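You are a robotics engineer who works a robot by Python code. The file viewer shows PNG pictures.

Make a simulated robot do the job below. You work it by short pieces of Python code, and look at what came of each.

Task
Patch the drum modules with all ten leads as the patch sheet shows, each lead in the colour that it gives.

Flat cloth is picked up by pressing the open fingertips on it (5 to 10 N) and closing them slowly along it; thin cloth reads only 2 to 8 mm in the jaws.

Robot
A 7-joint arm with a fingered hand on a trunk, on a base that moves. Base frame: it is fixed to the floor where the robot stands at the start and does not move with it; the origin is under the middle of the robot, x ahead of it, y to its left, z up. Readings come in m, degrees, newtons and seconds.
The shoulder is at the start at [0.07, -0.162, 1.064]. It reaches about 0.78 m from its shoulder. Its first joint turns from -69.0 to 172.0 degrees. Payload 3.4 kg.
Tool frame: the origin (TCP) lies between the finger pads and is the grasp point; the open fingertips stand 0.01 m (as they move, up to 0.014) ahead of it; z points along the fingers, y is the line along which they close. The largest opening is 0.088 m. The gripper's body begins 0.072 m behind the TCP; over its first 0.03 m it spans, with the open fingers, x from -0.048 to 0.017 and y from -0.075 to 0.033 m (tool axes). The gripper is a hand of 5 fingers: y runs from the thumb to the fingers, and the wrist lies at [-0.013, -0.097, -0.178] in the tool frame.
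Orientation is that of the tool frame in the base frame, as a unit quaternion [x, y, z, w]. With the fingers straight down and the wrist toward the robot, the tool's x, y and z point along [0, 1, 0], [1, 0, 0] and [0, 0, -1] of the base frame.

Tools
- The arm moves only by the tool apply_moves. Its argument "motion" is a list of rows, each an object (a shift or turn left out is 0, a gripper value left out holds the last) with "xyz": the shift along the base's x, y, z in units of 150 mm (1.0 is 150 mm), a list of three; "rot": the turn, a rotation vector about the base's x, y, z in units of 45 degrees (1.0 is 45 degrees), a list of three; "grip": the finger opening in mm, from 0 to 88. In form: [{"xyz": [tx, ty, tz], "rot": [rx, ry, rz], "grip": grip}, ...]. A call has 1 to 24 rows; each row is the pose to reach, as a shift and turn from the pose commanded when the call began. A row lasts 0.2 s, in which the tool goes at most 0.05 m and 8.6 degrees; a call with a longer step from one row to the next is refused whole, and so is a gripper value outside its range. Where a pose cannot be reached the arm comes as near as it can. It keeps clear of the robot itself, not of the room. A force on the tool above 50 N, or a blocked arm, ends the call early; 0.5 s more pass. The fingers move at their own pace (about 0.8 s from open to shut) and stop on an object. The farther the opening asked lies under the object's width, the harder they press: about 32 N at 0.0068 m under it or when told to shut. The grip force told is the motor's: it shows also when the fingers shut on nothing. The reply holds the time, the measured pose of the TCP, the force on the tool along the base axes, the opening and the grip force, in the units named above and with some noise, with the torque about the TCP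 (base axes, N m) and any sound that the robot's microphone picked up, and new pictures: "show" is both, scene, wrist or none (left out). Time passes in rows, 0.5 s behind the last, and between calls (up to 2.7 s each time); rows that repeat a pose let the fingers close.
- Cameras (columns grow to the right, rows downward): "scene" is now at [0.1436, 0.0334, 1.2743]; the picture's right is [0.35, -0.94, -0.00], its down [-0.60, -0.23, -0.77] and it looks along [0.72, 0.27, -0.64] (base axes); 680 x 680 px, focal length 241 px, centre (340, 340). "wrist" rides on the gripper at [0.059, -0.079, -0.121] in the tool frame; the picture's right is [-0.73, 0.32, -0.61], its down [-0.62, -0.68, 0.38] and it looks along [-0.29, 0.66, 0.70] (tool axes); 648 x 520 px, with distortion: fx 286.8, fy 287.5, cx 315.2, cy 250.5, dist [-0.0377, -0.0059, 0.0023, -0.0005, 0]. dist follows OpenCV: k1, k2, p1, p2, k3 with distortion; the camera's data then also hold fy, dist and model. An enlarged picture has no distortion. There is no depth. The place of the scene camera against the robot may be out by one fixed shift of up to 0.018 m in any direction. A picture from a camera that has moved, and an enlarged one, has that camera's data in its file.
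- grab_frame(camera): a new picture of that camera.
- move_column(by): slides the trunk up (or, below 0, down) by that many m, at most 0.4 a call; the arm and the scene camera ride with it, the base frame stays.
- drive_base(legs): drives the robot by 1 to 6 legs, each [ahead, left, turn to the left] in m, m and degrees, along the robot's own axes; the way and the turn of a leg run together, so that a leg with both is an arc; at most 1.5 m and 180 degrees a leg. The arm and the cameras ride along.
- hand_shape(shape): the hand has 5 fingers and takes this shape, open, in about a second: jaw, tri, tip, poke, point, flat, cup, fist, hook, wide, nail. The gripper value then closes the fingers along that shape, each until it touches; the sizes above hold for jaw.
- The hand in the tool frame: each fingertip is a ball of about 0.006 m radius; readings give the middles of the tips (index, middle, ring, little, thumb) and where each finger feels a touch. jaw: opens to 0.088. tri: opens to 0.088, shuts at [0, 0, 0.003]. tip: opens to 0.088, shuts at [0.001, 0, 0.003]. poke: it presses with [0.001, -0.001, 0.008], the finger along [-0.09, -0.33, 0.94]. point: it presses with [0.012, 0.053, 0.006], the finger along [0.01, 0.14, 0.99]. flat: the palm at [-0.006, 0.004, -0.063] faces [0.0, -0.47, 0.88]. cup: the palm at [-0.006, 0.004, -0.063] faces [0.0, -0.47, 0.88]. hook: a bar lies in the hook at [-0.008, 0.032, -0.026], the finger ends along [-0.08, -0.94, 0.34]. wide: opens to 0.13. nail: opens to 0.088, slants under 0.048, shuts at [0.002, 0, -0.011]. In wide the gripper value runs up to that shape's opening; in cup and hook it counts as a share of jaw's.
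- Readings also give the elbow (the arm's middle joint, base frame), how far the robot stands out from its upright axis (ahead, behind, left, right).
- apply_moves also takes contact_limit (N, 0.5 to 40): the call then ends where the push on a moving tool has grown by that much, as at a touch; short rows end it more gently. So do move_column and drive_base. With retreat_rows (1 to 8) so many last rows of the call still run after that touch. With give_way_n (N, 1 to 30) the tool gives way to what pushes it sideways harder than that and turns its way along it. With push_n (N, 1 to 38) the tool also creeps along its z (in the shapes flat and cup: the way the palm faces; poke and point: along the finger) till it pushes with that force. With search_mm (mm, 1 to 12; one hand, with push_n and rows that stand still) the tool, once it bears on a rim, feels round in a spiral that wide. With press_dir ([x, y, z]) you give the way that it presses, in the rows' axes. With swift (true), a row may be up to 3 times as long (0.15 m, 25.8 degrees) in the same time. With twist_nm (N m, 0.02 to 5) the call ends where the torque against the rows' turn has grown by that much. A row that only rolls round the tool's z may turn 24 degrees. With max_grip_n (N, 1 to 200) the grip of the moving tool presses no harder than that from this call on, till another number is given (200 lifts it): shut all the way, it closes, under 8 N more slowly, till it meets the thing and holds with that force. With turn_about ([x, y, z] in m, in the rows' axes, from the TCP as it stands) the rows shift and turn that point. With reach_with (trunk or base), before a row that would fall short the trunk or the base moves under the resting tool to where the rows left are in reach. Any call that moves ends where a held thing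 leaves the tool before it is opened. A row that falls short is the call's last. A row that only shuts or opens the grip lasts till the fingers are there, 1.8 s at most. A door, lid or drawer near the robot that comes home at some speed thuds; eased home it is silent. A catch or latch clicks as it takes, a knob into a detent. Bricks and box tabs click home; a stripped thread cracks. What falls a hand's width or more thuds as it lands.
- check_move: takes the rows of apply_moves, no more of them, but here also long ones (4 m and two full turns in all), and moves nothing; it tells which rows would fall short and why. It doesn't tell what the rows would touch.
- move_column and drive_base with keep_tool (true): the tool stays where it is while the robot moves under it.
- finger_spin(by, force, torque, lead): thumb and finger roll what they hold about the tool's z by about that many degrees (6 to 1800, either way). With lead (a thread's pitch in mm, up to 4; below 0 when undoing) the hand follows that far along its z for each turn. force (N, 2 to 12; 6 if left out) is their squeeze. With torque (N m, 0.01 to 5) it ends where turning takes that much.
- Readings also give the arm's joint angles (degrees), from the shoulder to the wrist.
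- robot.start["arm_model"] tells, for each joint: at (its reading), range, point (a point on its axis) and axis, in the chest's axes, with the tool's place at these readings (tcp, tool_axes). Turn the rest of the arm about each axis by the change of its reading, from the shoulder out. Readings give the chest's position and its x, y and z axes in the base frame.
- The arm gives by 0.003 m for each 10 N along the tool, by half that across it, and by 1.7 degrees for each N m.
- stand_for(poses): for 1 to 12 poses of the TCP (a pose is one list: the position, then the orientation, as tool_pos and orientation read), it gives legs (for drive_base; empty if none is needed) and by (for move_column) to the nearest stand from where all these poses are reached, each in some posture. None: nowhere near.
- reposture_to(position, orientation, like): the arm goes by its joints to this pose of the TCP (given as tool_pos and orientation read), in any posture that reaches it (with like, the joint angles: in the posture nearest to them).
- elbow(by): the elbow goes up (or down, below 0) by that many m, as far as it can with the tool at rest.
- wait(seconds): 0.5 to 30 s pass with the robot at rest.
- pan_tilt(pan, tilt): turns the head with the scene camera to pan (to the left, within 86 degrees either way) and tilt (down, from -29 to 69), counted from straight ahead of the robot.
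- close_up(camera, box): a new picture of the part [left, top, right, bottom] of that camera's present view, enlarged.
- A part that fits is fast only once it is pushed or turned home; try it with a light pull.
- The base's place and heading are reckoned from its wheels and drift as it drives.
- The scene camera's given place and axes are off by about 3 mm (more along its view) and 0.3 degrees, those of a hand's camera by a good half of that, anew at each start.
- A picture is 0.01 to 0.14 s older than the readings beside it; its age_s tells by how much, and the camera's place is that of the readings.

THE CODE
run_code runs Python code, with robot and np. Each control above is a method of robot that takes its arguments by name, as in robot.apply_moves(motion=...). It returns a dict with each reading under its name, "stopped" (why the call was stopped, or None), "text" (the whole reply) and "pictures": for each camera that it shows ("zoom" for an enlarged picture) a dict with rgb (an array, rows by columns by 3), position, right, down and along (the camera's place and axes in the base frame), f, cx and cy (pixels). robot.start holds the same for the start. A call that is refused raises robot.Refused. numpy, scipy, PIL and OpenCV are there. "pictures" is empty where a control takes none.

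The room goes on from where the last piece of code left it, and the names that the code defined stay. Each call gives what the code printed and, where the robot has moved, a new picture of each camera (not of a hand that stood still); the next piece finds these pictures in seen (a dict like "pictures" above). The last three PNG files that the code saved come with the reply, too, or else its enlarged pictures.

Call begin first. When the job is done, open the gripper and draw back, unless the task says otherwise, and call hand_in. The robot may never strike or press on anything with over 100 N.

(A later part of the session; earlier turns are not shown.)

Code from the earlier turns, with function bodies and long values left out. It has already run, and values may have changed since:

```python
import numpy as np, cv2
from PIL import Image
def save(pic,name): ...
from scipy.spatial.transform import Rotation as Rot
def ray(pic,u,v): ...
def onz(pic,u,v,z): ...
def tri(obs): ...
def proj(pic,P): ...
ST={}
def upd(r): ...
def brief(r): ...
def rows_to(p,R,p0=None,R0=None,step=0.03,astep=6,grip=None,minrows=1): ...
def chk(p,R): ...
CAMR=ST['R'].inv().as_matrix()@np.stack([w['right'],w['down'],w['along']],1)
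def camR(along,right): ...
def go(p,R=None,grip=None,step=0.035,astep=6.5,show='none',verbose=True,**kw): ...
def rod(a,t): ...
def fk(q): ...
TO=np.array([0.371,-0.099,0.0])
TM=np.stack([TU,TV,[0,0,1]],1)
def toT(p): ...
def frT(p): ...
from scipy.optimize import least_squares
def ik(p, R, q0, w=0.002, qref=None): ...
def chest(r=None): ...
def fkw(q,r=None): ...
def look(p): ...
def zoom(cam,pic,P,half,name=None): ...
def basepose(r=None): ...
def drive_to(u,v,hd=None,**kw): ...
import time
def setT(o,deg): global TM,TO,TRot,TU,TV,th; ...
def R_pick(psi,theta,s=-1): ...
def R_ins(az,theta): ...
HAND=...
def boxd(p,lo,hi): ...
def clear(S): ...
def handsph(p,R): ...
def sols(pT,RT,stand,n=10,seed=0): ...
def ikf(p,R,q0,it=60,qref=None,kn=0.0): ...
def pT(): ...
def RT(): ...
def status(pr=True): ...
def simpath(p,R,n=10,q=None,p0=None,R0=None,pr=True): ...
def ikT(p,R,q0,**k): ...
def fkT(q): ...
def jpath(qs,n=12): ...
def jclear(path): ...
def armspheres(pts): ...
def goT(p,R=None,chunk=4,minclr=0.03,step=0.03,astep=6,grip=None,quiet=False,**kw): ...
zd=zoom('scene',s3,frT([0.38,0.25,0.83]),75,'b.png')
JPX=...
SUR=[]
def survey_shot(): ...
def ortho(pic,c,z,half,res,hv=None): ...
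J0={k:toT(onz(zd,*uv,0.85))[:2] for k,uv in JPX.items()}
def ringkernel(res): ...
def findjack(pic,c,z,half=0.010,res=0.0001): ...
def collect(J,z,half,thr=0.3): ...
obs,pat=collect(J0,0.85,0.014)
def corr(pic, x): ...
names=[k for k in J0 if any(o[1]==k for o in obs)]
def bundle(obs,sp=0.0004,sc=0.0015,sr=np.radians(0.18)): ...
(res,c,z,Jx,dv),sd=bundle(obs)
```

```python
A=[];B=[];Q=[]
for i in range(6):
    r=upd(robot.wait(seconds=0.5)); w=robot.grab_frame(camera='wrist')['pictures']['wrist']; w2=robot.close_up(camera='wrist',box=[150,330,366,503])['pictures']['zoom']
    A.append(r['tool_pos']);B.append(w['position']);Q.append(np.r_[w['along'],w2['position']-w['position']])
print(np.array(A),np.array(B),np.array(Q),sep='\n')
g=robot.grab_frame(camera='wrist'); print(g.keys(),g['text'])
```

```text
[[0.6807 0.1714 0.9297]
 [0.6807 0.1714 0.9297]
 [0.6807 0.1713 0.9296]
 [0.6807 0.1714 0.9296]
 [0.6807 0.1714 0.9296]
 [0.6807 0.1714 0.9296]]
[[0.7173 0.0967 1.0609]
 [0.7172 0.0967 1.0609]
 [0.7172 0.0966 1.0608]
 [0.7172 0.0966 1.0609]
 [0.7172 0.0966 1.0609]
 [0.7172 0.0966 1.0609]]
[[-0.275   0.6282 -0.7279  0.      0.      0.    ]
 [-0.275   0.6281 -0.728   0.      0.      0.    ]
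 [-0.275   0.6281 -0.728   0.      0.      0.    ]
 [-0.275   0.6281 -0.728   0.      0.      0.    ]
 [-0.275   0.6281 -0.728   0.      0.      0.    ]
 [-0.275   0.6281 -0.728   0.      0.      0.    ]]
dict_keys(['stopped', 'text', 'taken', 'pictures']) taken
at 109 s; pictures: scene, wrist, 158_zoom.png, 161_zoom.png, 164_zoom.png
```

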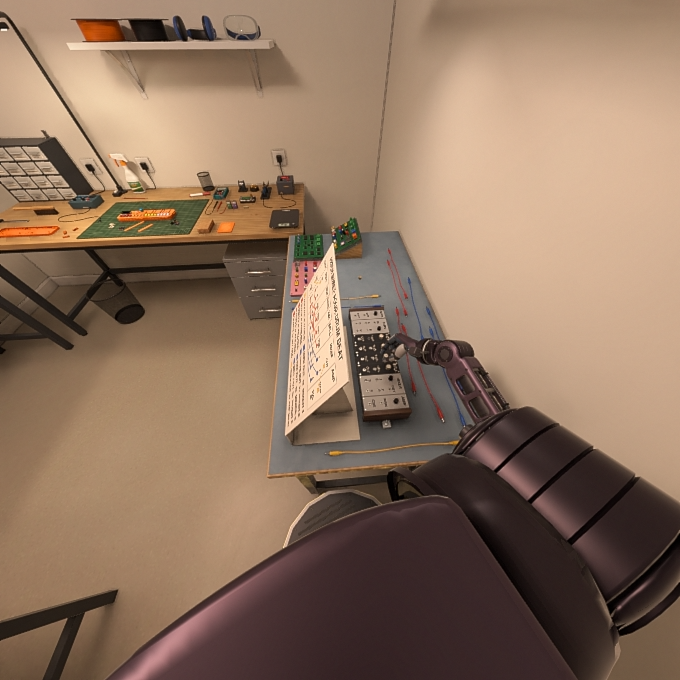

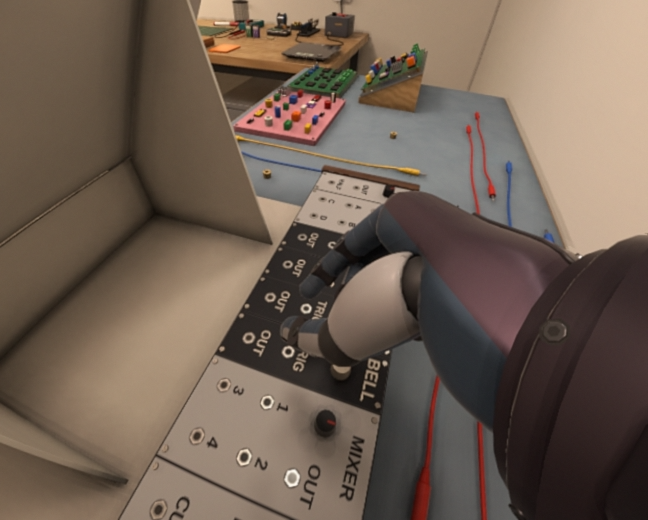

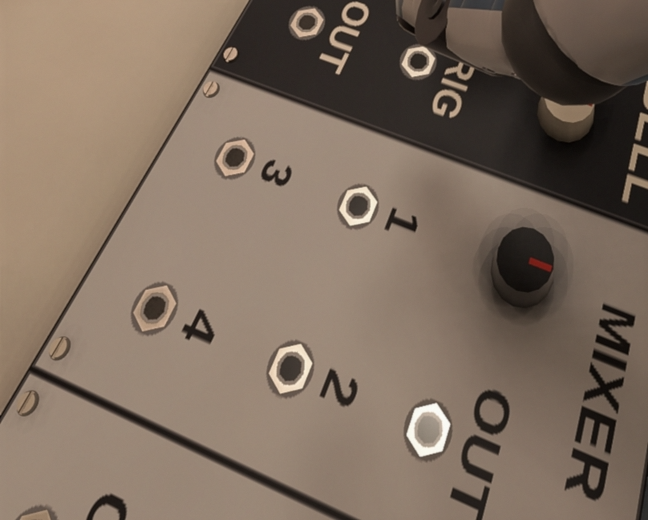

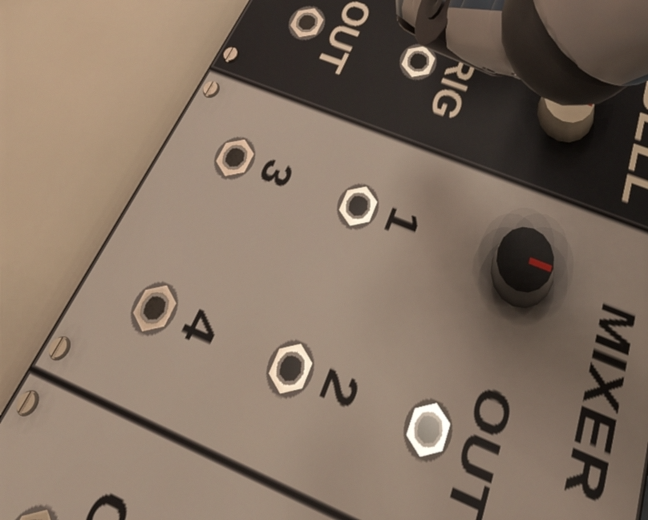

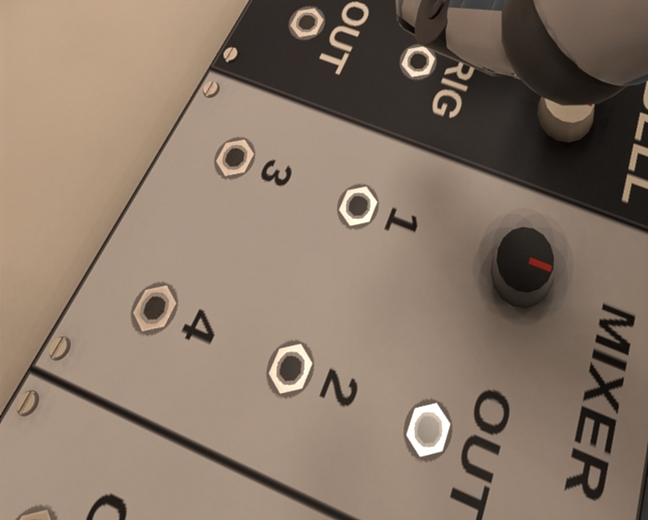

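```python
(res,c,z,Jx,dv),sd=bundle(obs,sp=0.0001,sc=0.004,sr=np.radians(0.5))
print('rms',res.std(0),'cam',c[:3]*1000,np.degrees(c[3:]),'z',z,'sd',sd[:9]*1000); print(dv*1000)
# alternative: camera pose from tool_pos and fixed mount
Mm=Rot.from_matrix(np.array([S['R'].inv().as_matrix()@np.stack([S['tiles'][0][k] for k in('right','down','along')],1) for S in SUR])).mean()
Pm=np.mean([S['R'].inv().apply(S['tiles'][0]['position']-S['p']) for S in SUR],0); print(Pm,Mm.as_matrix())
obs2=[]
for o in obs:
    S=SUR[o[0]]; t=dict(o[2]); t['position']=S['p']+S['R'].apply(Pm); t['right'],t['down'],t['along']=(S['R']*Mm).as_matrix().T
    obs2.append((o[0],o[1],t)+o[3:])
(res2,c2,z2,Jx2,dv2),sd=bundle(obs2,sp=0.0001,sc=0.004,sr=np.radians(0.5))
print('rms',res2.std(0),'cam',c2[:3]*1000,np.degrees(c2[3:]),'z',z2); print(dv2*1000)
```

```text
rms [0.1079 0.1156] cam [-0.7865 -2.4467  0.6353] [-0.3422  0.0825 -0.2169] z 0.8464639426609701 sd [0.7216 1.3001 0.3584 1.3582 1.4273 1.2782 1.2485 0.3004 0.866 ]
[[ 0.0464 -0.2628 -0.1079]
 [ 0.4093  0.1373 -0.0502]
 [ 0.0788  0.5918 -0.0323]
 [-1.0682 -0.0419  0.0874]
 [-1.0277  0.0619  0.1768]
 [ 0.0108 -1.4567 -0.0679]
 [-0.0129 -0.0002  0.0613]]
[ 0.0595 -0.0795 -0.1206] [[-0.725  -0.6247 -0.2902]
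 [ 0.3232 -0.6805  0.6576]
 [-0.6082  0.3829  0.6953]]
rms [0.094  0.1159] cam [0.8158 1.6063 0.3199] [-0.0994 -0.1295  0.2511] z 0.8439956972494023
[[-0.05   -0.1747  0.0362]
 [ 0.1086 -0.176  -0.1683]
 [ 0.2026 -1.1415 -0.0395]
 [-0.073   0.1178  0.0158]
 [-0.0084  0.3314 -0.0145]
 [ 0.0121  0.1195  0.0449]
 [-0.0815  0.0255  0.0524]]
at 109 s; pictures: none, as the robot has not moved
```

```python
(res,c,z,Jx,dv),sd=bundle(obs)
CW=c.copy(); ZP=0.846
JK={k:j.copy() for k,j in zip(names,Jx)}
JK['MO']=JK['2']+(JK['IN']-JK['A']); JK['MAIN']=JK['2']+np.array([0.0004,-0.0397]); JK['CUE']=JK['4']+np.array([0.0004,-0.0397])
def W(box=None):
    if box is None: p=robot.grab_frame(camera='wrist')['pictures']['wrist']
    else: p=robot.close_up(camera='wrist',box=[int(b) for b in box])['pictures']['zoom']
    return corr(p,CW)
# move the hand off the panel, then view with the head
goT([0.45,0.30,1.02],R_ins(130,38),chunk=3)
s=look(frT([0.4,0.33,0.83])); hz=zoom('scene',s,frT([0.33,0.33,0.846]),70,'a.png')
hobs=[]
for pic in (zd,hz):
    for k,cc in JK.items():
        f=findjack(pic,cc+np.array([-0.001,0.004]),ZP,half=0.012)
        if f and f[0]>0.25: hobs.append((pic,k,f[1])); print(k,((f[2]-cc)*1000).round(1),round(f[0],2),end=' | ')
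    print()
```

```text
TCP [0.4488 0.2987 1.0178] elbow [ 0.4364 -0.0892  1.0322] J [-10.  21.  39. 120.  18. -72.  62.] 
   arm {'wall': 0.111, 'table': 0.181, 'case': 0.211, 'sheet': 0.167, 'lamp': 0.324} hand {'wall': 0.094, 'table': 0.21, 'case': 0.168, 'sheet': 0.167, 'lamp': 0.495}
HALF [-0.5  8.2] 0.84 | COUT [-0.2  8. ] 0.86 | IN [-0.3  7.8] 0.81 | A [-0.3  7.8] 0.8 | C [-0.5  8. ] 0.75 | B [-0.4  7.6] 0.78 | D [-0.6  7.8] 0.63 | KT [-0.5  7.4] 0.68 | KO [-0.7  7.6] 0.41 | ST [-0.6  7.2] 0.63 | SO [-0.7  7.3] 0.28 | HT [-0.8  7. ] 0.65 | HO [-0.9  7.1] 0.37 | BT [-0.9  6.7] 0.73 | BO [-1.1  6.9] 0.58 | 1 [-1.   6.4] 0.86 | 3 [-1.2  6.6] 0.69 | 2 [-1.1  6.3] 0.72 | 4 [-1.4  6.4] 0.65 | MO [-1.   6.2] 0.96 | MAIN [-1.3  6. ] 0.61 | CUE [-1.5  6.1] 0.47 | 
HALF [0.  7.4] 0.84 | COUT [0.2 7.2] 0.84 | IN [0.2 7.1] 0.82 | A [0.1 7.1] 0.84 | C [-0.1  7.2] 0.82 | B [0.  6.9] 0.78 | D [-0.2  7.1] 0.71 | KT [0.  6.7] 0.72 | KO [-0.3  6.8] 0.57 | ST [-0.1  6.4] 0.59 | SO [-0.4  6.6] 0.32 | HT [-0.3  6.3] 0.54 | BT [-0.4  6. ] 0.59 | BO [-0.6  6.2] 0.29 | 1 [-0.6  5.6] 0.67 | 3 [-0.8  5.8] 0.5 | 2 [-0.7  5.5] 0.72 | 4 [-0.9  5.6] 0.6 | MO [-0.6  5.4] 0.7 | MAIN [-0.9  5.2] 0.65 | CUE [-1.1  5.3] 0.54 |
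at 114 s; pictures: scene, wrist, a.png
```

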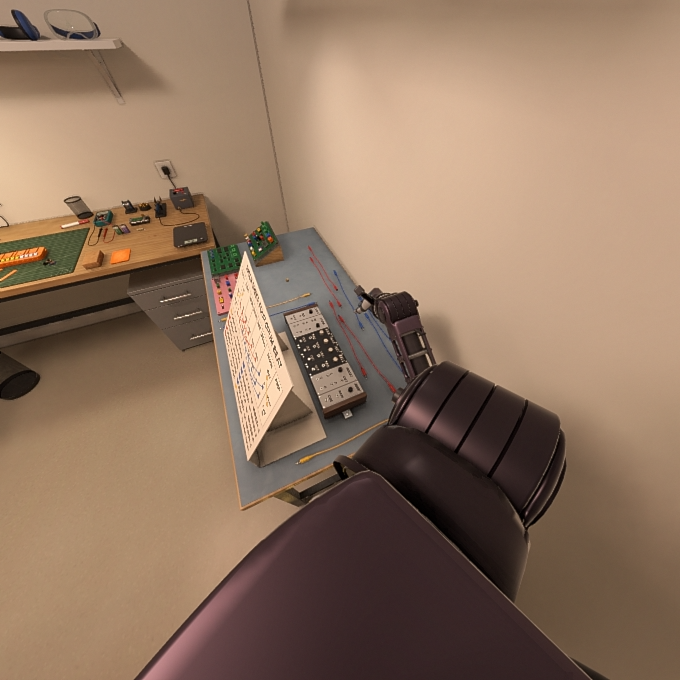

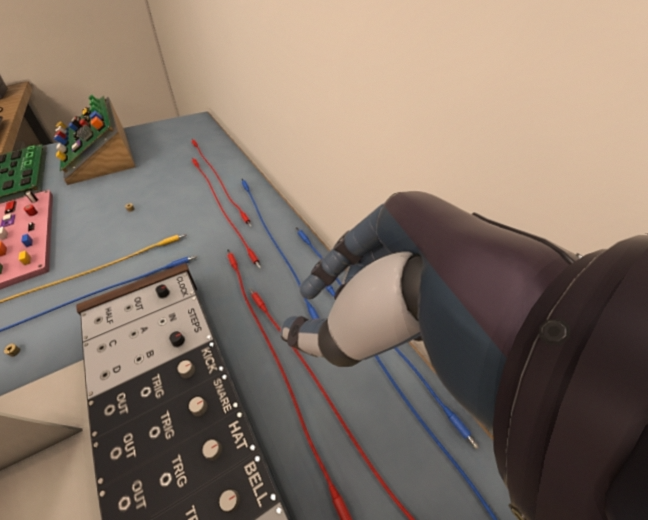

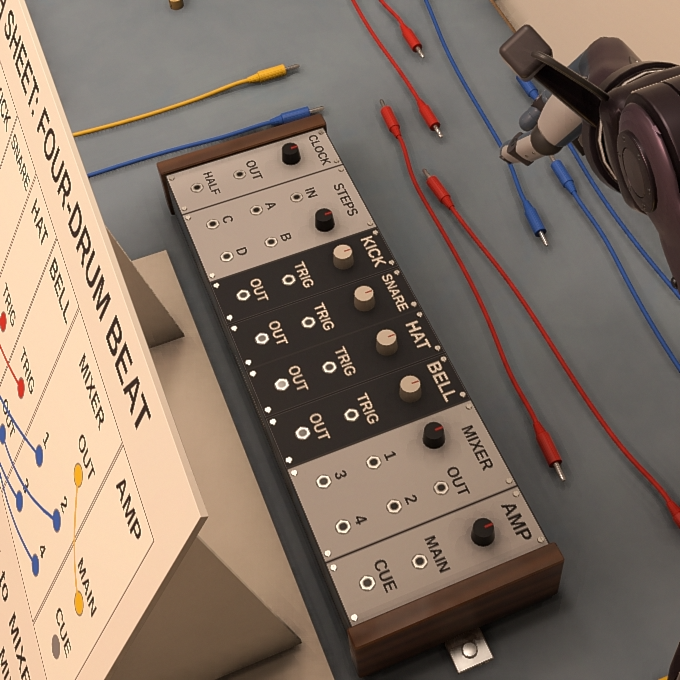

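```python
def corrh(pic,x):
    q=corr(pic,np.r_[0,0,0,x[3:6]]); q['position']=q['position']+x[:3]; return q
def fh(x): return np.r_[np.concatenate([(toT(onz(corrh(p,x),*uv,ZP))[:2]-JK[k])/0.0003 for p,k,uv in hobs]),x[:3]/0.01,x[3:]/0.006]
sh=least_squares(fh,np.zeros(6),x_scale=0.001); CH=sh.x; print(CH[:3]*1000,np.degrees(CH[3:]),fh(CH)[:-6].std()*0.3)
def H(box=None):
    if box is None: p=robot.grab_frame(camera='scene')['pictures']['scene']
    else: p=robot.close_up(camera='scene',box=[int(b) for b in box])['pictures']['zoom']
    return corrh(p,CH)
def ZZ(cam,PT,half,name=None):
    F=W if cam=='w' else H; pic=F(); u,v=proj(pic,frT(PT))[0]; Hh,Ww=pic['rgb'].shape[:2]; hx=half; hy=half*Hh/Ww
    u=np.clip(u,hx,Ww-hx); v=np.clip(v,hy,Hh-hy); z=F([round(u-hx),round(v-hy),round(u+hx),round(v+hy)])
    if name: save(z,name)
    return z
a=ZZ('w',[0.47,0.52,0.805],60,'a.png'); b=ZZ('h',[0.47,0.52,0.805],30,'b.png')
```

```text
[ 4.2182 -2.4743 -1.0923] [-0.2134 -0.1658 -0.0628] 0.09139644028181138
at 114 s; pictures: a.png, b.png
```

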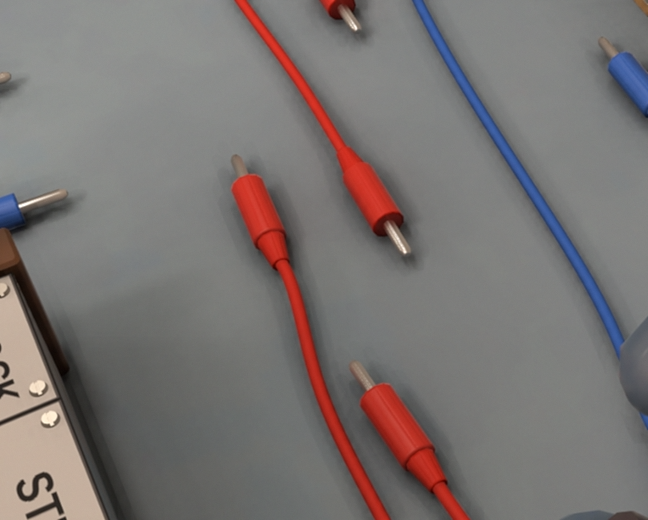

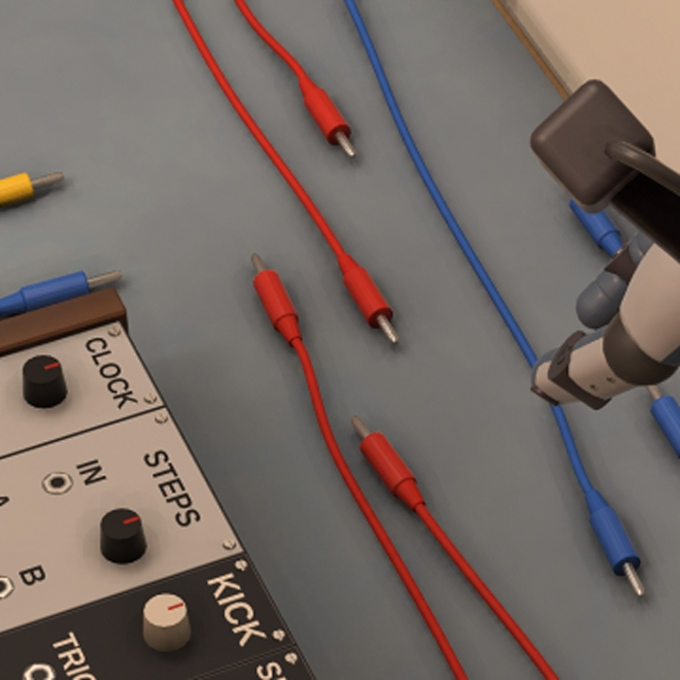

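```python
for n,p1,p2 in [('R2',(237,159),(256,258)),('R3',(406,252),(394,340)),('R1',(355,366),(357,422)),('B4',(63,194),(118,275)),('R4',(356,28),(350,152))]:
    p,e=tri([(a,*p1),(b,*p2)]); print(n,toT(p),np.round(e,4))
def grid_ortho(pic,c,z,half,res,hv=None,step=0.01,lab=0.05):
    hv=half if hv is None else hv
    im,_=ortho(pic,c,z,half,res,hv); im=im.copy(); ov=im.copy()
    for u in np.arange(np.ceil((c[0]-half)/step),np.floor((c[0]+half)/step)+1)*step:
        x=int(round((u-c[0]+half)/res)); big=abs(u/lab-round(u/lab))<1e-6
        cv2.line(ov,(x,0),(x,im.shape[0]),(255,255,255) if big else (0,0,0),1)
        if big: cv2.putText(im,f'{u:.2f}',(x+2,12),0,0.4,(255,255,0),1);cv2.putText(ov,f'{u:.2f}',(x+2,12),0,0.4,(255,255,0),1)
    for v in np.arange(np.ceil((c[1]-hv)/step),np.floor((c[1]+hv)/step)+1)*step:
        y=int(round((c[1]+hv-v)/res)); big=abs(v/lab-round(v/lab))<1e-6
        cv2.line(ov,(0,y),(im.shape[1],y),(255,255,255) if big else (0,0,0),1)
        if big: cv2.putText(im,f'{v:.2f}',(2,y-2),0,0.4,(255,255,0),1);cv2.putText(ov,f'{v:.2f}',(2,y-2),0,0.4,(255,255,0),1)
    return cv2.addWeighted(im,0.75,ov,0.25,0)
Image.fromarray(grid_ortho(a,[0.465,0.485],0.8045,0.04,0.00016,0.07,lab=0.02)).save('a.png')
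```

```text
R2 [0.4636 0.5831 0.7923] [0.0003 0.0003]
R3 [0.4951 0.5254 0.7889] [0.0005 0.0005]
R1 [0.4649 0.4898 0.7935] [0.0001 0.0001]
B4 [0.4124 0.5923 0.7949] [0.0001 0.0001]
R4 [0.5221 0.6311 0.7847] [0.0003 0.0003]
at 114 s; pictures: a.png
```

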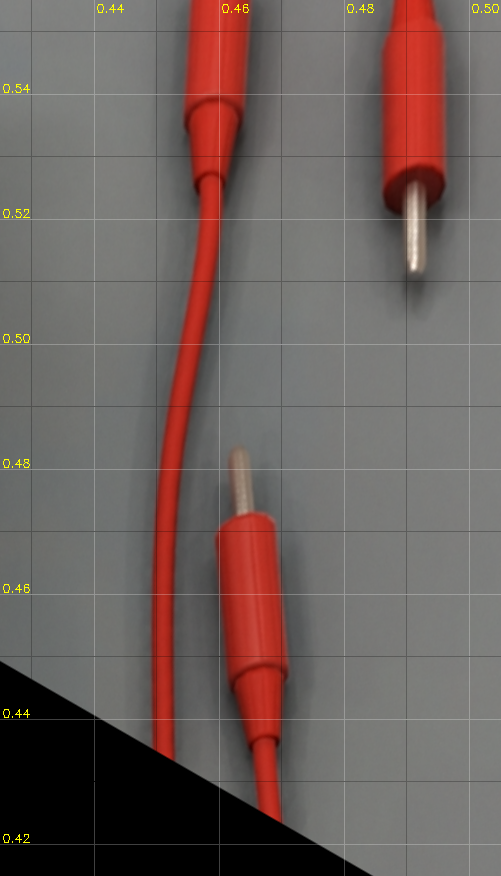

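```python
HAND[-1]=[.062,-.086,-.128,.019]
Rp=R_pick(93,60,+1)
q,wa,wh,e=simpath([0.53,0.42,0.89],Rp)
if e<0.002 and min(wa.values())>0.035:
    goT([0.53,0.42,0.89],Rp,chunk=3)
    a=ZZ('w',[0.565,0.43,0.80],110,'a.png')
    Image.fromarray(grid_ortho(a,[0.55,0.43],0.802,0.07,0.00025,0.08,lab=0.02)).save('b.png')
```

```text
sim: turn 38 q [ 25.  22.  33.  57. -31. -55.  93.] err 0.0 elbow [0.3698 0.0638 1.0696] 
   arm {'wall': 0.118, 'table': 0.163, 'case': 0.147, 'sheet': 0.083, 'lamp': 0.324} hand {'wall': 0.045, 'table': 0.082, 'case': 0.113, 'sheet': 0.173, 'lamp': 0.506}
TCP [0.5291 0.4177 0.8895] elbow [0.3679 0.0616 1.0656] J [ 25.  21.  34.  58. -31. -55.  93.] 
   arm {'wall': 0.133, 'table': 0.19, 'case': 0.147, 'sheet': 0.083, 'lamp': 0.325} hand {'wall': 0.046, 'table': 0.082, 'case': 0.112, 'sheet': 0.18, 'lamp': 0.608}
at 117 s; pictures: scene, wrist, a.png, b.png
```

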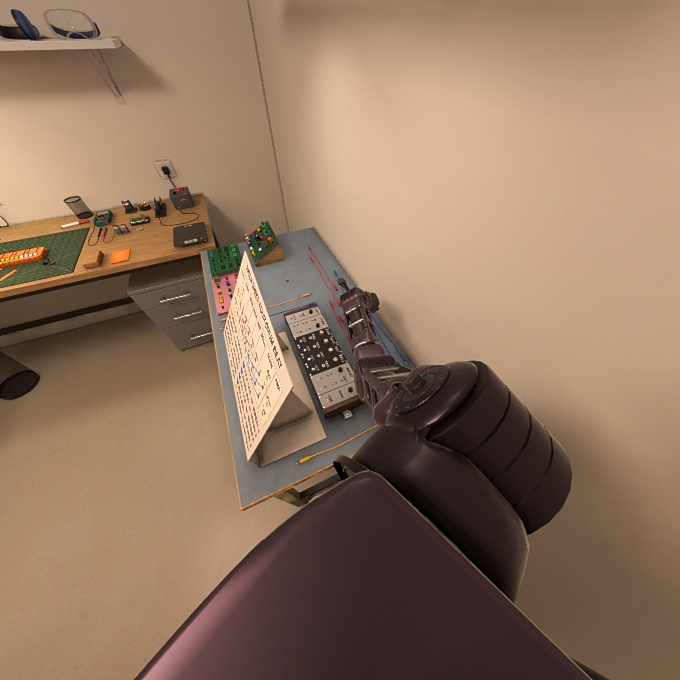

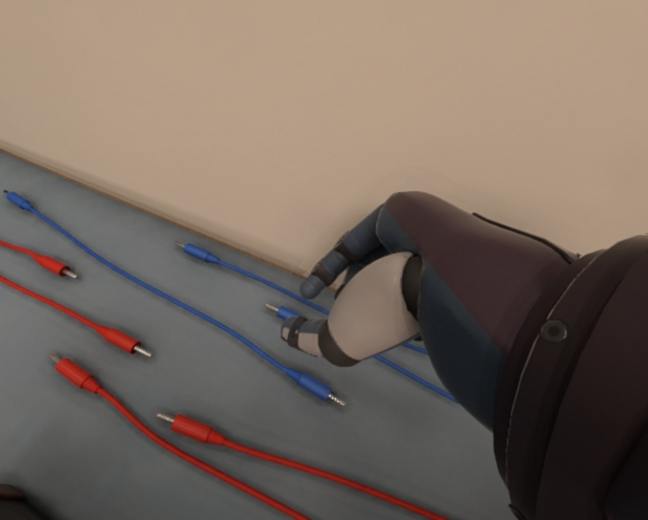

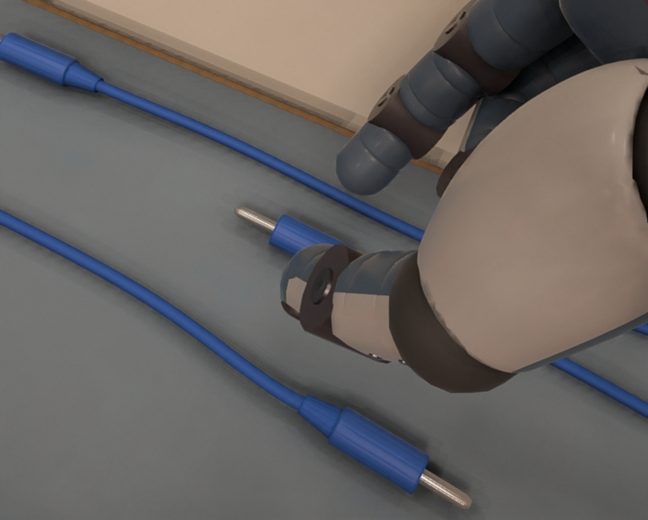

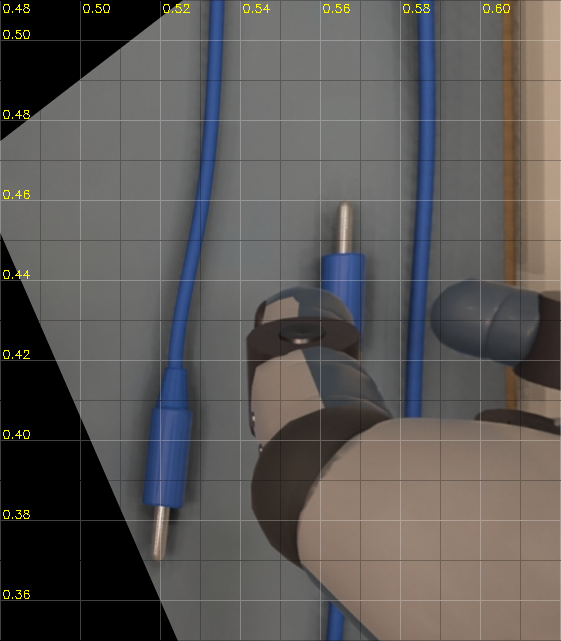

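```python
p,e=tri([(a,467,503),(b,640,593)]); print(toT(p),e)
def mv(d=(0,0,0),rv=(0,0,0),n=1,grip=None,**kw):
    # relative move in table axes
    d=TM@np.array(d,float); rv=TM@np.array(rv,float); rows=[]
    n=max(n,int(np.ceil(np.linalg.norm(d)/0.04)),int(np.ceil(np.linalg.norm(rv)/7)))
    for i in range(1,n+1):
        row={'xyz':(d*i/n/0.15).tolist(),'rot':(rv*i/n/45).tolist()}
        if grip is not None: row['grip']=grip
        rows.append(row)
    return upd(robot.apply_moves(motion=rows,**kw))
def tips(): return np.array([toT(ST['p']+ST['R'].apply(t)) for t in ST['r']['fingertips']])
goT([0.495,0.415,0.83],Rp)
r=mv([0,0,-0.04],n=16,contact_limit=2); brief(r); print(pT(),tips())
r=upd(robot.wait(seconds=0.5)); brief(r); print(pT(),tips())
w=W(); print('cam-derived TCP',toT(w['position']-np.stack([w['right'],w['down'],w['along']],1)@Mm.inv().apply(Pm)))
r=mv([0,0,0.03],n=3); brief(r)
```

```text
[0.5173 0.3715 0.8052] [0.0008896070163417293, 0.0008896070163416376]
TCP [0.4946 0.4165 0.8293] elbow [0.3519 0.0707 1.0688] J [ 28.  19.  31.  43. -42. -46. 107.] 
   arm {'wall': 0.166, 'table': 0.131, 'case': 0.085, 'sheet': 0.068, 'lamp': 0.325} hand {'wall': 0.08, 'table': 0.022, 'case': 0.049, 'sheet': 0.146, 'lamp': 0.669}
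t 120.8 pos [0.8248, 0.3479, 0.8112] q [0.622, 0.738, 0.169, -0.198] F [0.4, -0.2, 0.8] T [-0.01, 0.0, 0.01] grip 0.0154 0.1 stop stopped in row 9: the force on the tool changed by as much as was asked; the commanded pose now lies on the row's line, as far along as the tool got J [30.4, 20.4, 29.1, 32.6, -46.0, -40.7, 114.3]
  EXTRA ['touch: [-, -, -, -, [-0.0057, -0.0151, 0.0093]]', "joints allow a turn about the tool's z of: [10.0, -80.0]", "stopped in row 9: the force on the tool changed by as much as was asked; the commanded pose now lies on the row's line, as far along as the tool got"]
[0.4964 0.4164 0.8112] [[0.509  0.4185 0.8086]
 [0.4953 0.3892 0.8418]
 [0.4919 0.3737 0.8416]
 [0.4921 0.3638 0.8415]
 [0.4825 0.4169 0.8094]]
t 121.3 pos [0.8248, 0.348, 0.8112] q [0.622, 0.738, 0.169, -0.198] F [0.3, -0.2, 0.5] T [0.02, 0.01, 0.0] grip 0.0154 0.0 stop None J [30.4, 20.4, 29.1, 32.6, -46.0, -40.7, 114.3]
  EXTRA ['mean force: [-0.26, 0.26, 0.36]', 'touch: [-, -, -, -, [-0.0053, -0.0155, 0.0089]]']
[0.4964 0.4165 0.8112] [[0.509  0.4186 0.8086]
 [0.4953 0.3893 0.8418]
 [0.4919 0.3738 0.8416]
 [0.4921 0.3639 0.8415]
 [0.4826 0.417  0.8094]]
cam-derived TCP [0.4976 0.4165 0.8105]
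t 122.3 pos [0.8232, 0.3471, 0.8398] q [0.622, 0.738, 0.169, -0.198] F [-0.2, -1.2, 0.0] T [-0.02, 0.0, -0.03] grip 0.0153 0.0 stop None J [26.1, 17.8, 31.6, 48.1, -39.3, -48.3, 103.5]
  EXTRA ["joints allow a turn about the tool's z of: [30.0, -110.0]"]
at 122 s; pictures: scene, wrist
```

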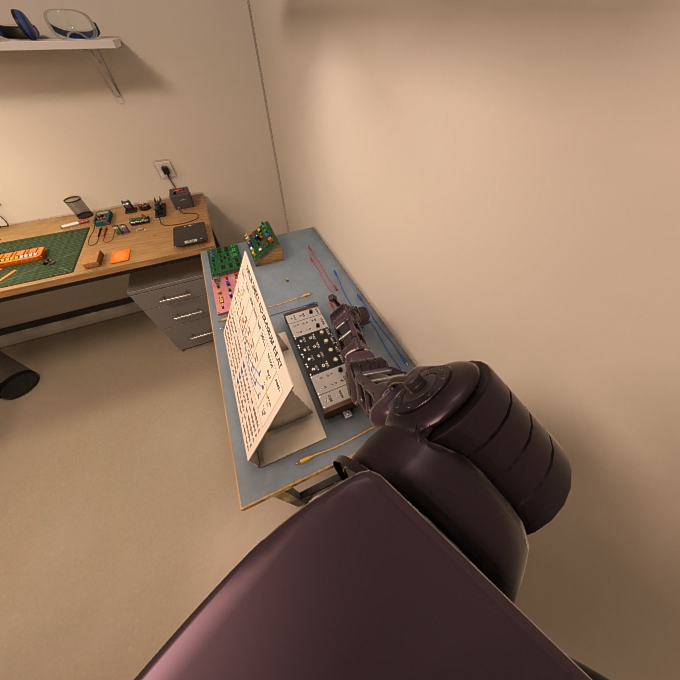

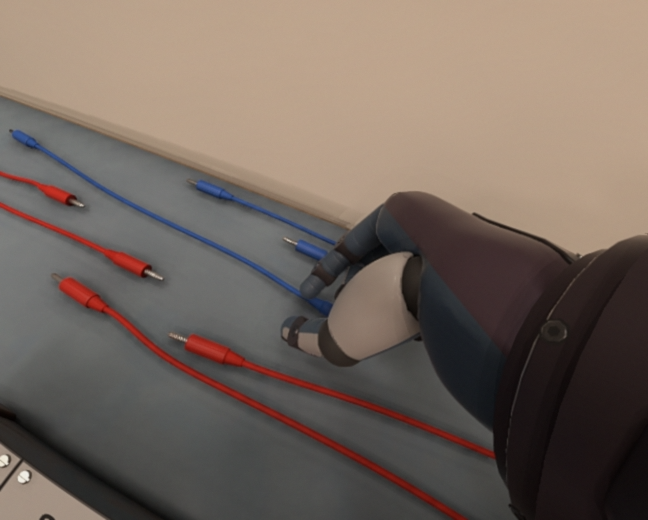

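```python
ZT=0.8008; RB=0.00475; LB=0.024; LP=0.014
from scipy.optimize import minimize
def colormask(rgb,col):
    f=rgb.astype('float32')+1; R_,G_,B_=f[...,0],f[...,1],f[...,2]
    if col=='b': x=(B_-R_)/(B_+R_); return np.clip((x-0.17)/0.12,0,1)
    if col=='r': x=(R_-G_)/(R_+G_); return np.clip((x-0.25)/0.15,0,1)*np.clip((R_-70)/30,0,1)
    if col=='y': x=(G_-B_)/(G_+B_); return np.clip((x-0.25)/0.15,0,1)*np.clip((G_/R_-0.5)/0.1,0,1)
CIRC=np.linspace(0,2*np.pi,24,endpoint=False)
def fproj(pic,P):
    X=(np.atleast_2d(P)-pic['position'])@np.stack([pic['right'],pic['down'],pic['along']],1)
    if pic.get('dist') is not None: return proj(pic,P)
    return X[:,:2]/X[:,2:]*pic['f']+[pic['cx'],pic['cy']]
def plughulls(pic,F,a,parts=('barrel','relief')):
    # F: front-face centre, a: axis to the tip (base frame)
    e1=np.cross(a,[0.3,0.5,0.81]);e1/=np.linalg.norm(e1);e2=np.cross(a,e1); ring=np.outer(np.cos(CIRC),e1)+np.outer(np.sin(CIRC),e2)
    spec={'barrel':[(0,RB),(-LB,RB)],'relief':[(-LB,0.0037),(-LB-0.010,0.0023)],'pin':[(0,.00175),(LP-0.0015,.00175),(LP,0.0006)],'front':[(0,RB),(-0.010,RB)]}
    return [cv2.convexHull(fproj(pic,np.vstack([F+a*s+ring*r_ for s,r_ in spec[k]])).astype('float32'))[:,0] for k in parts]
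def sil(pic,F,a,parts=('barrel','relief')):
    m=np.zeros(pic['rgb'].shape[:2],'uint8')
    for h in plughulls(pic,F,a,parts): cv2.fillConvexPoly(m,np.clip(np.round(h*16),-1e6,1e6).astype('int32'),255,cv2.LINE_AA,4)
    return m
def overlay(pic,F,a,im=None,color=(0,255,0)):
    im=pic['rgb'].copy() if im is None else im
    for h in plughulls(pic,F,a,('barrel','relief','pin')): cv2.polylines(im,[np.round(h*16).astype('int32')],True,color,1,cv2.LINE_AA,4)
    return im
def tabpose(x):
    ps=np.radians(x[2]); return frT([x[0],x[1],ZT+RB]),TM@np.array([np.cos(ps),np.sin(ps),0])
def fit_table(pic,col,uv,psi,search=0.008,dpsi=12,unk=None):
    w=colormask(pic['rgb'],col)*2-1
    if unk is not None: w=w*(1-unk)
    def sc(x):
        m=sil(pic,*tabpose(x)); return -float(cv2.sumElems(w*m)[0])/255
    g=np.arange(-search,search+1e-6,0.004); c=sorted((sc([uv[0]+du,uv[1]+dv,psi+dp]),du,dv,dp) for du in g for dv in g for dp in np.arange(-dpsi,dpsi+1,12))
    best=None
    for s0,du,dv,dp in c[:2]:
        x0=np.array([uv[0]+du,uv[1]+dv,psi+dp]); S=np.array([0.001,0.001,3])
        o=minimize(lambda y:sc(x0+y*S),np.zeros(3),method='Nelder-Mead',options=dict(initial_simplex=np.vstack([np.zeros(3),2*np.eye(3)]),xatol=0.03,fatol=1))
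        if best is None or o.fun<best[0]: best=(o.fun,x0+o.x*S)
    x=best[1]; return x,-best[0]/(sil(pic,*tabpose(x)).sum()/255)
goT([0.545,0.385,0.86],Rp)
a=ZZ('w',[0.565,0.435,0.805],70)
t0=time.time(); x,qv=fit_table(a,'b',[0.565,0.447],90); print(x,qv,time.time()-t0)
Image.fromarray(overlay(a,*tabpose(x))).save('a.png')
```

```text
TCP [0.5443 0.3868 0.8605] elbow [0.376  0.0333 1.049 ] J [ 18.  20.  36.  61. -28. -53.  92.] 
   arm {'wall': 0.115, 'table': 0.165, 'case': 0.126, 'sheet': 0.097, 'lamp': 0.325} hand {'wall': 0.03, 'table': 0.053, 'case': 0.107, 'sheet': 0.197, 'lamp': 0.635}
[ 0.5632  0.4445 88.0545] 0.9098512726015378 0.3350715637207031
at 123 s; pictures: scene, wrist, a.png
```

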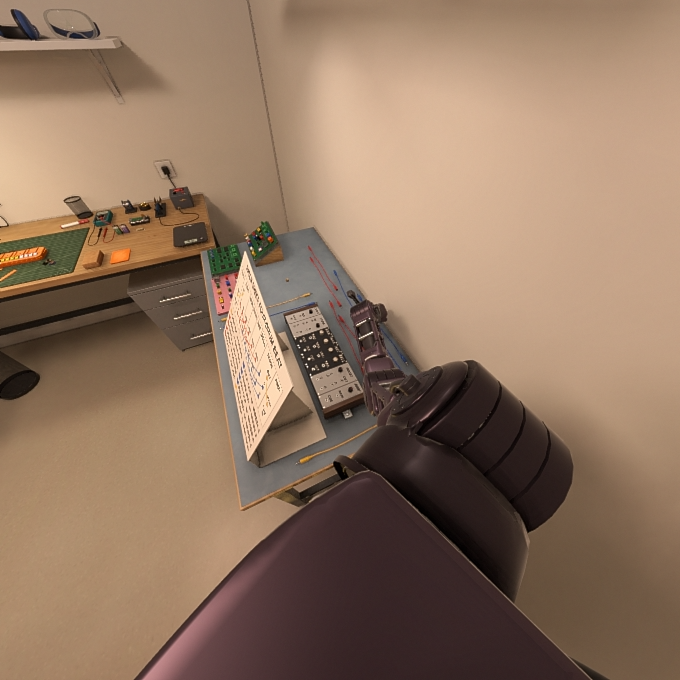

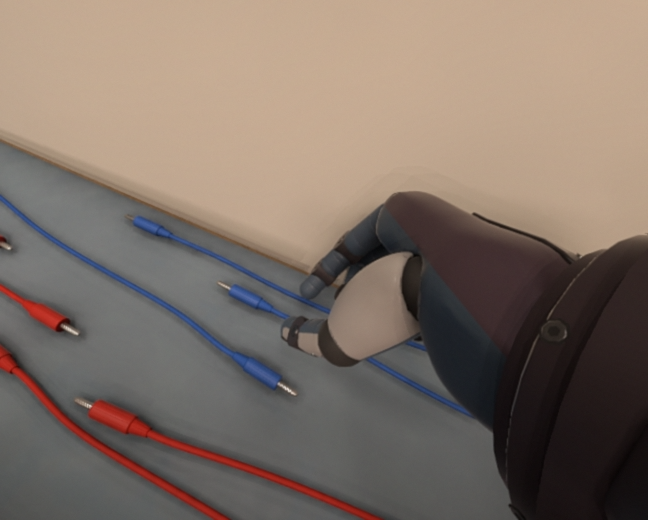

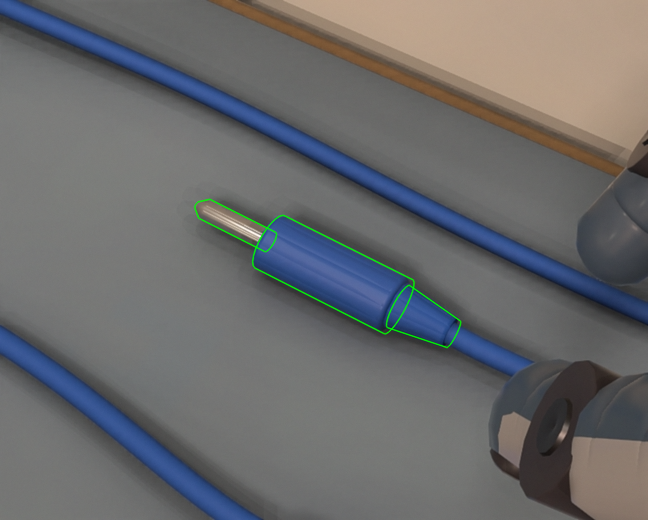

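```python
PIN=np.array([0,0,0.002])
def camT():
    w=W(); M=np.stack([w['right'],w['down'],w['along']],1); Rt=Rot.from_matrix(M)*Mm.inv(); return toT(w['position']-Rt.apply(Pm)),TRot.inv()*Rt
def pinchpose(x,theta,s,back=0.017,roll=0):
    ps=np.radians(x[2]); a=np.array([np.cos(ps),np.sin(ps),0]); R=R_pick(x[2],theta,s)
    if roll: R=Rot.from_rotvec(a*roll,degrees=True)*R
    c=np.array([x[0],x[1],ZT+0.0085])-a*back
    return c-R.apply(PIN),R
def fine(p,R=None,n=1,tol=0.0004,it=3,**kw):
    # servo on the camera-derived tool pose
    for i in range(it):
        pc,Rc=camT(); d=np.array(p)-pc; rv=np.zeros(3) if R is None else (R*Rc.inv()).as_rotvec(degrees=True)
        if np.linalg.norm(d)<tol and np.linalg.norm(rv)<0.4: break
        r=mv(d,rv,n=max(n,2),**kw)
        if r['stopped']: brief(r); break
    return camT()
pp_,Rp=pinchpose(x,55,+1); print(pp_,clear(handsph(pp_,Rp)))
mv(grip=17)
goT(pp_+[-0.004,0,0.02],Rp,contact_limit=4)
print(fine(pp_+[0,0,0.012],Rp,contact_limit=4)[0]-pp_)
a=ZZ('w',pp_,55,'a.png')
r=mv([0,0,-0.016],n=10,contact_limit=2); brief(r); print(camT()[0]-pp_,tips())
b=ZZ('w',pp_,55,'b.png')
```

```text
[0.5626 0.4264 0.8109] {'wall': 0.014, 'table': 0.003, 'case': 0.074, 'sheet': 0.205, 'lamp': 0.696}
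TCP [0.5595 0.4259 0.8315] elbow [0.39   0.1156 1.125 ] J [ 38.  30.  31.  13. -59. -31. 131.] 
   arm {'wall': 0.112, 'table': 0.125, 'case': 0.091, 'sheet': 0.093, 'lamp': 0.322} hand {'wall': 0.018, 'table': 0.024, 'case': 0.088, 'sheet': 0.201, 'lamp': 0.676}
[ 0.001  -0.0037  0.0156]
t 130.7 pos [0.8905, 0.3602, 0.8241] q [0.646, 0.701, 0.206, -0.22] F [0.1, 0.0, -0.5] T [-0.04, 0.02, 0.02] grip 0.0188 0.0 stop None J [37.2, 29.6, 30.7, 13.7, -58.4, -30.7, 130.7]
  EXTRA ['out of reach, approached as far as the arm can: row 3 (row 3: the arm is stretched; short by 0.003 m and 0.0 degrees)', "joints allow a turn about the tool's z of: [0.0, -40.0]"]
[ 0.0019 -0.0063  0.0139] [[0.5767 0.4223 0.8221]
 [0.5594 0.3915 0.8522]
 [0.5547 0.3765 0.8507]
 [0.554  0.3667 0.8498]
 [0.5479 0.423  0.823 ]]
at 131 s; pictures: scene, wrist, a.png, b.png
```

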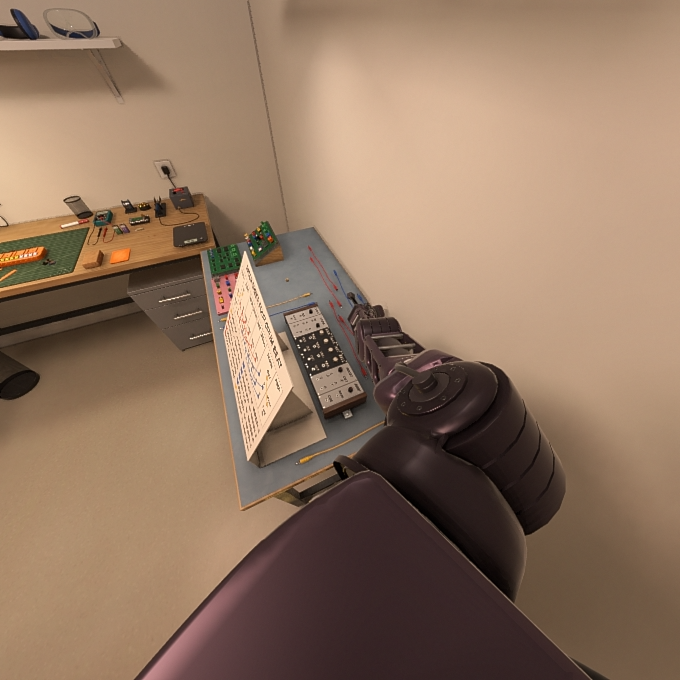

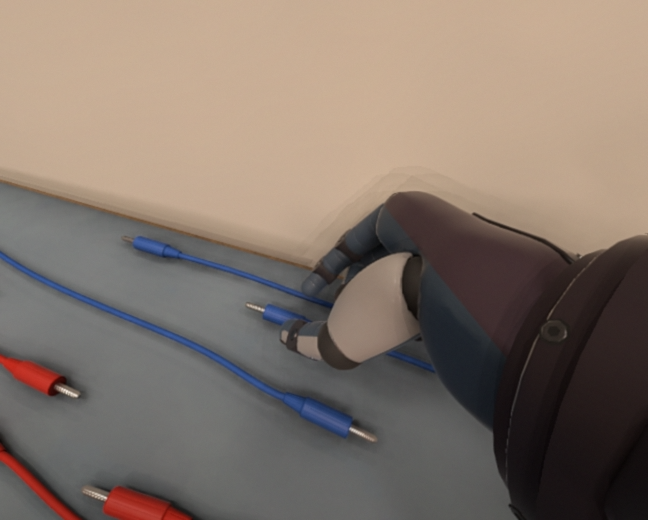

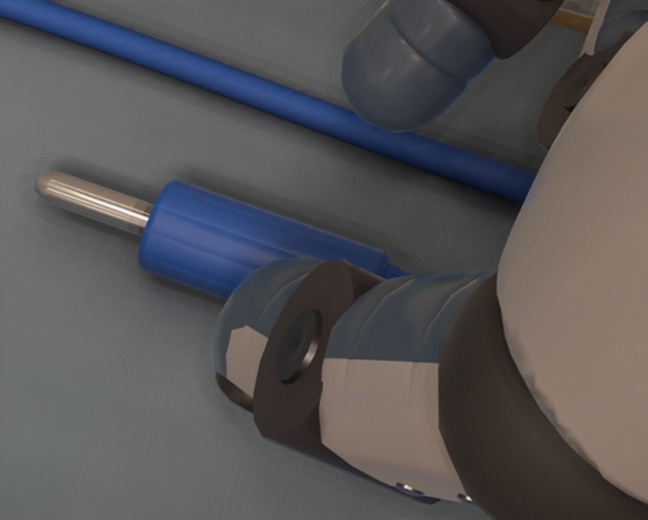

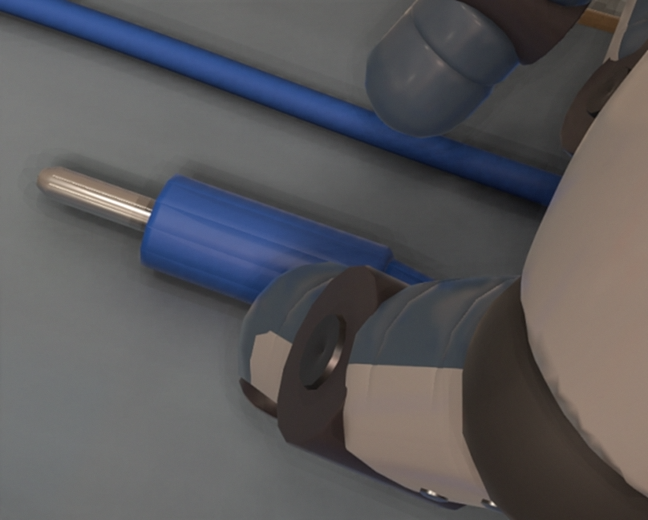

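```python
mv([0,-0.01,0.025],n=3)
r=upd(robot.move_column(by=-0.07,keep_tool=True)); brief(r); status()
print(fine(pp_+[0,0,0.012],Rp,contact_limit=4)[0]-pp_); status()
r=mv([0,0,-0.016],n=10,contact_limit=2); brief(r); print(camT()[0]-pp_,tips())
b=ZZ('w',pp_,55,'b.png')
```

```text
t 133.3 pos [0.8912, 0.3514, 0.851] q [0.648, 0.7, 0.203, -0.221] F [-1.0, -0.4, -0.2] T [-0.01, 0.0, 0.02] grip 0.0189 0.1 stop None J [29.3, 14.7, 51.4, 65.1, -39.1, -51.1, 83.1]
TCP [0.5627 0.4123 0.851 ] elbow [0.3385 0.0686 0.9997] J [ 29.  15.  51.  65. -39. -51.  83.] 
   arm {'wall': 0.109, 'table': 0.132, 'case': 0.09, 'sheet': 0.058, 'lamp': 0.389} hand {'wall': 0.014, 'table': 0.043, 'case': 0.106, 'sheet': 0.205, 'lamp': 0.655}
[-0.0007 -0.0001  0.0136]
TCP [0.5619 0.426  0.8259] elbow [0.349  0.081  1.0111] J [ 32.  18.  51.  53. -44. -44.  91.] 
   arm {'wall': 0.11, 'table': 0.12, 'case': 0.083, 'sheet': 0.064, 'lamp': 0.388} hand {'wall': 0.015, 'table': 0.018, 'case': 0.087, 'sheet': 0.205, 'lamp': 0.681}
t 139.5 pos [0.8879, 0.3649, 0.8104] q [0.644, 0.702, 0.205, -0.223] F [0.7, -0.2, 0.2] T [0.03, 0.0, -0.03] grip 0.0191 0.1 stop stopped in row 10: the force on the tool changed by as much as was asked; the commanded pose now lies on the row's line, as far along as the tool got J [31.9, 18.6, 50.3, 47.8, -46.6, -41.1, 94.8]
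  EXTRA ['touch: [-, -, -, -, [-0.0052, -0.0167, 0.0093]]', "joints allow a turn about the tool's z of: [30.0, -100.0]", "stopped in row 10: the force on the tool changed by as much as was asked; the commanded pose now lies on the row's line, as far along as the tool got"]
[-0.0014 -0.0012 -0.0018] [[0.5747 0.4273 0.8084]
 [0.5576 0.3964 0.8385]
 [0.553  0.3813 0.8369]
 [0.5524 0.3715 0.8359]
 [0.5459 0.4278 0.8094]]
at 139 s; pictures: scene, wrist, b.png
```

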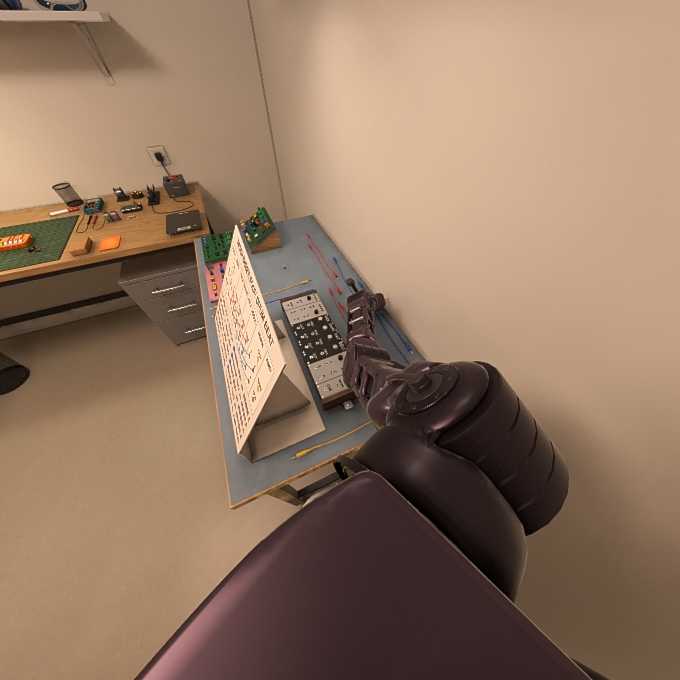

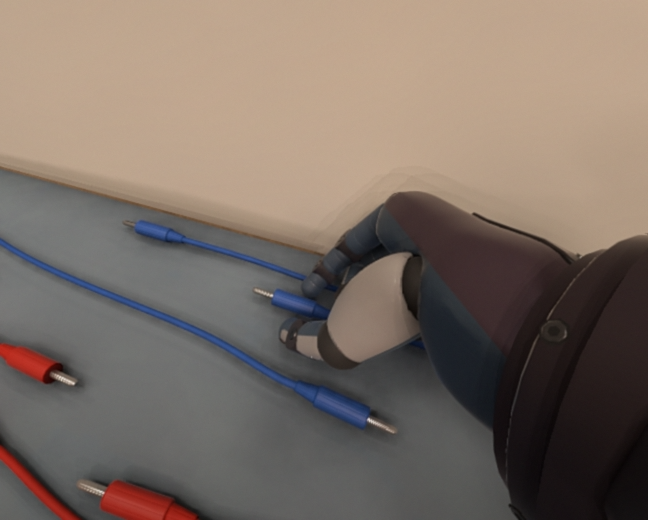

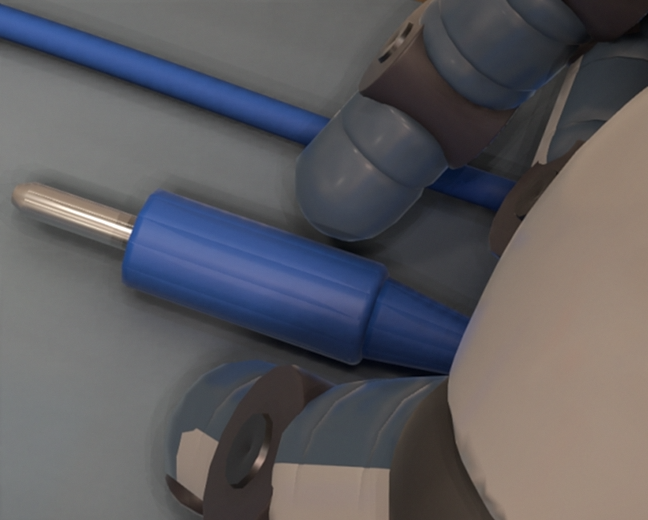

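```python
r=mv([0.002,0.0005,0],n=2)
r=mv(grip=0,max_grip_n=12); brief(r); print(r['fingertips'][0],r['fingertips'][4])
a=ZZ('w',pp_,55,'a.png')
r=mv([-0.005,0,0.024],n=4); brief(r); print(r['fingertips'][0],r['fingertips'][4])
b=ZZ('w',pT(),55,'b.png')
```

```text
t 141.8 pos [0.8909, 0.3653, 0.8131] q [0.644, 0.701, 0.207, -0.224] F [-0.2, 1.0, 5.1] T [0.0, -0.02, 0.02] grip 0.0065 7.6 stop None J [32.0, 18.9, 50.4, 47.7, -46.3, -41.0, 94.5]
  EXTRA ['mean force: [0.09, -0.02, 1.44]', 'touch: [[-0.0001, 0.0031, 0.0059], -, -, -, [-0.0013, -0.003, 0.0057]]', "joints allow a turn about the tool's z of: [30.0, -100.0]"]
[0.0023, 0.0046, 0.0013] [0.0018, -0.0055, 0.0011]
t 143.0 pos [0.8862, 0.3645, 0.8232] q [0.644, 0.702, 0.206, -0.222] F [-0.1, -0.4, -0.7] T [0.02, -0.02, -0.01] grip 0.0001 11.3 stop stopped in row 4: the held thing left the tool; the commanded pose is now the measured one J [31.7, 17.5, 50.6, 52.4, -44.6, -43.8, 91.2]
  EXTRA ["joints allow a turn about the tool's z of: [40.0, -110.0]", 'stopped in row 4: the held thing left the tool; the commanded pose is now the measured one']
[0.0018, 0.0032, 0.0025] [-0.0022, -0.0039, 0.0026]
at 143 s; pictures: scene, wrist, a.png, b.png
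```

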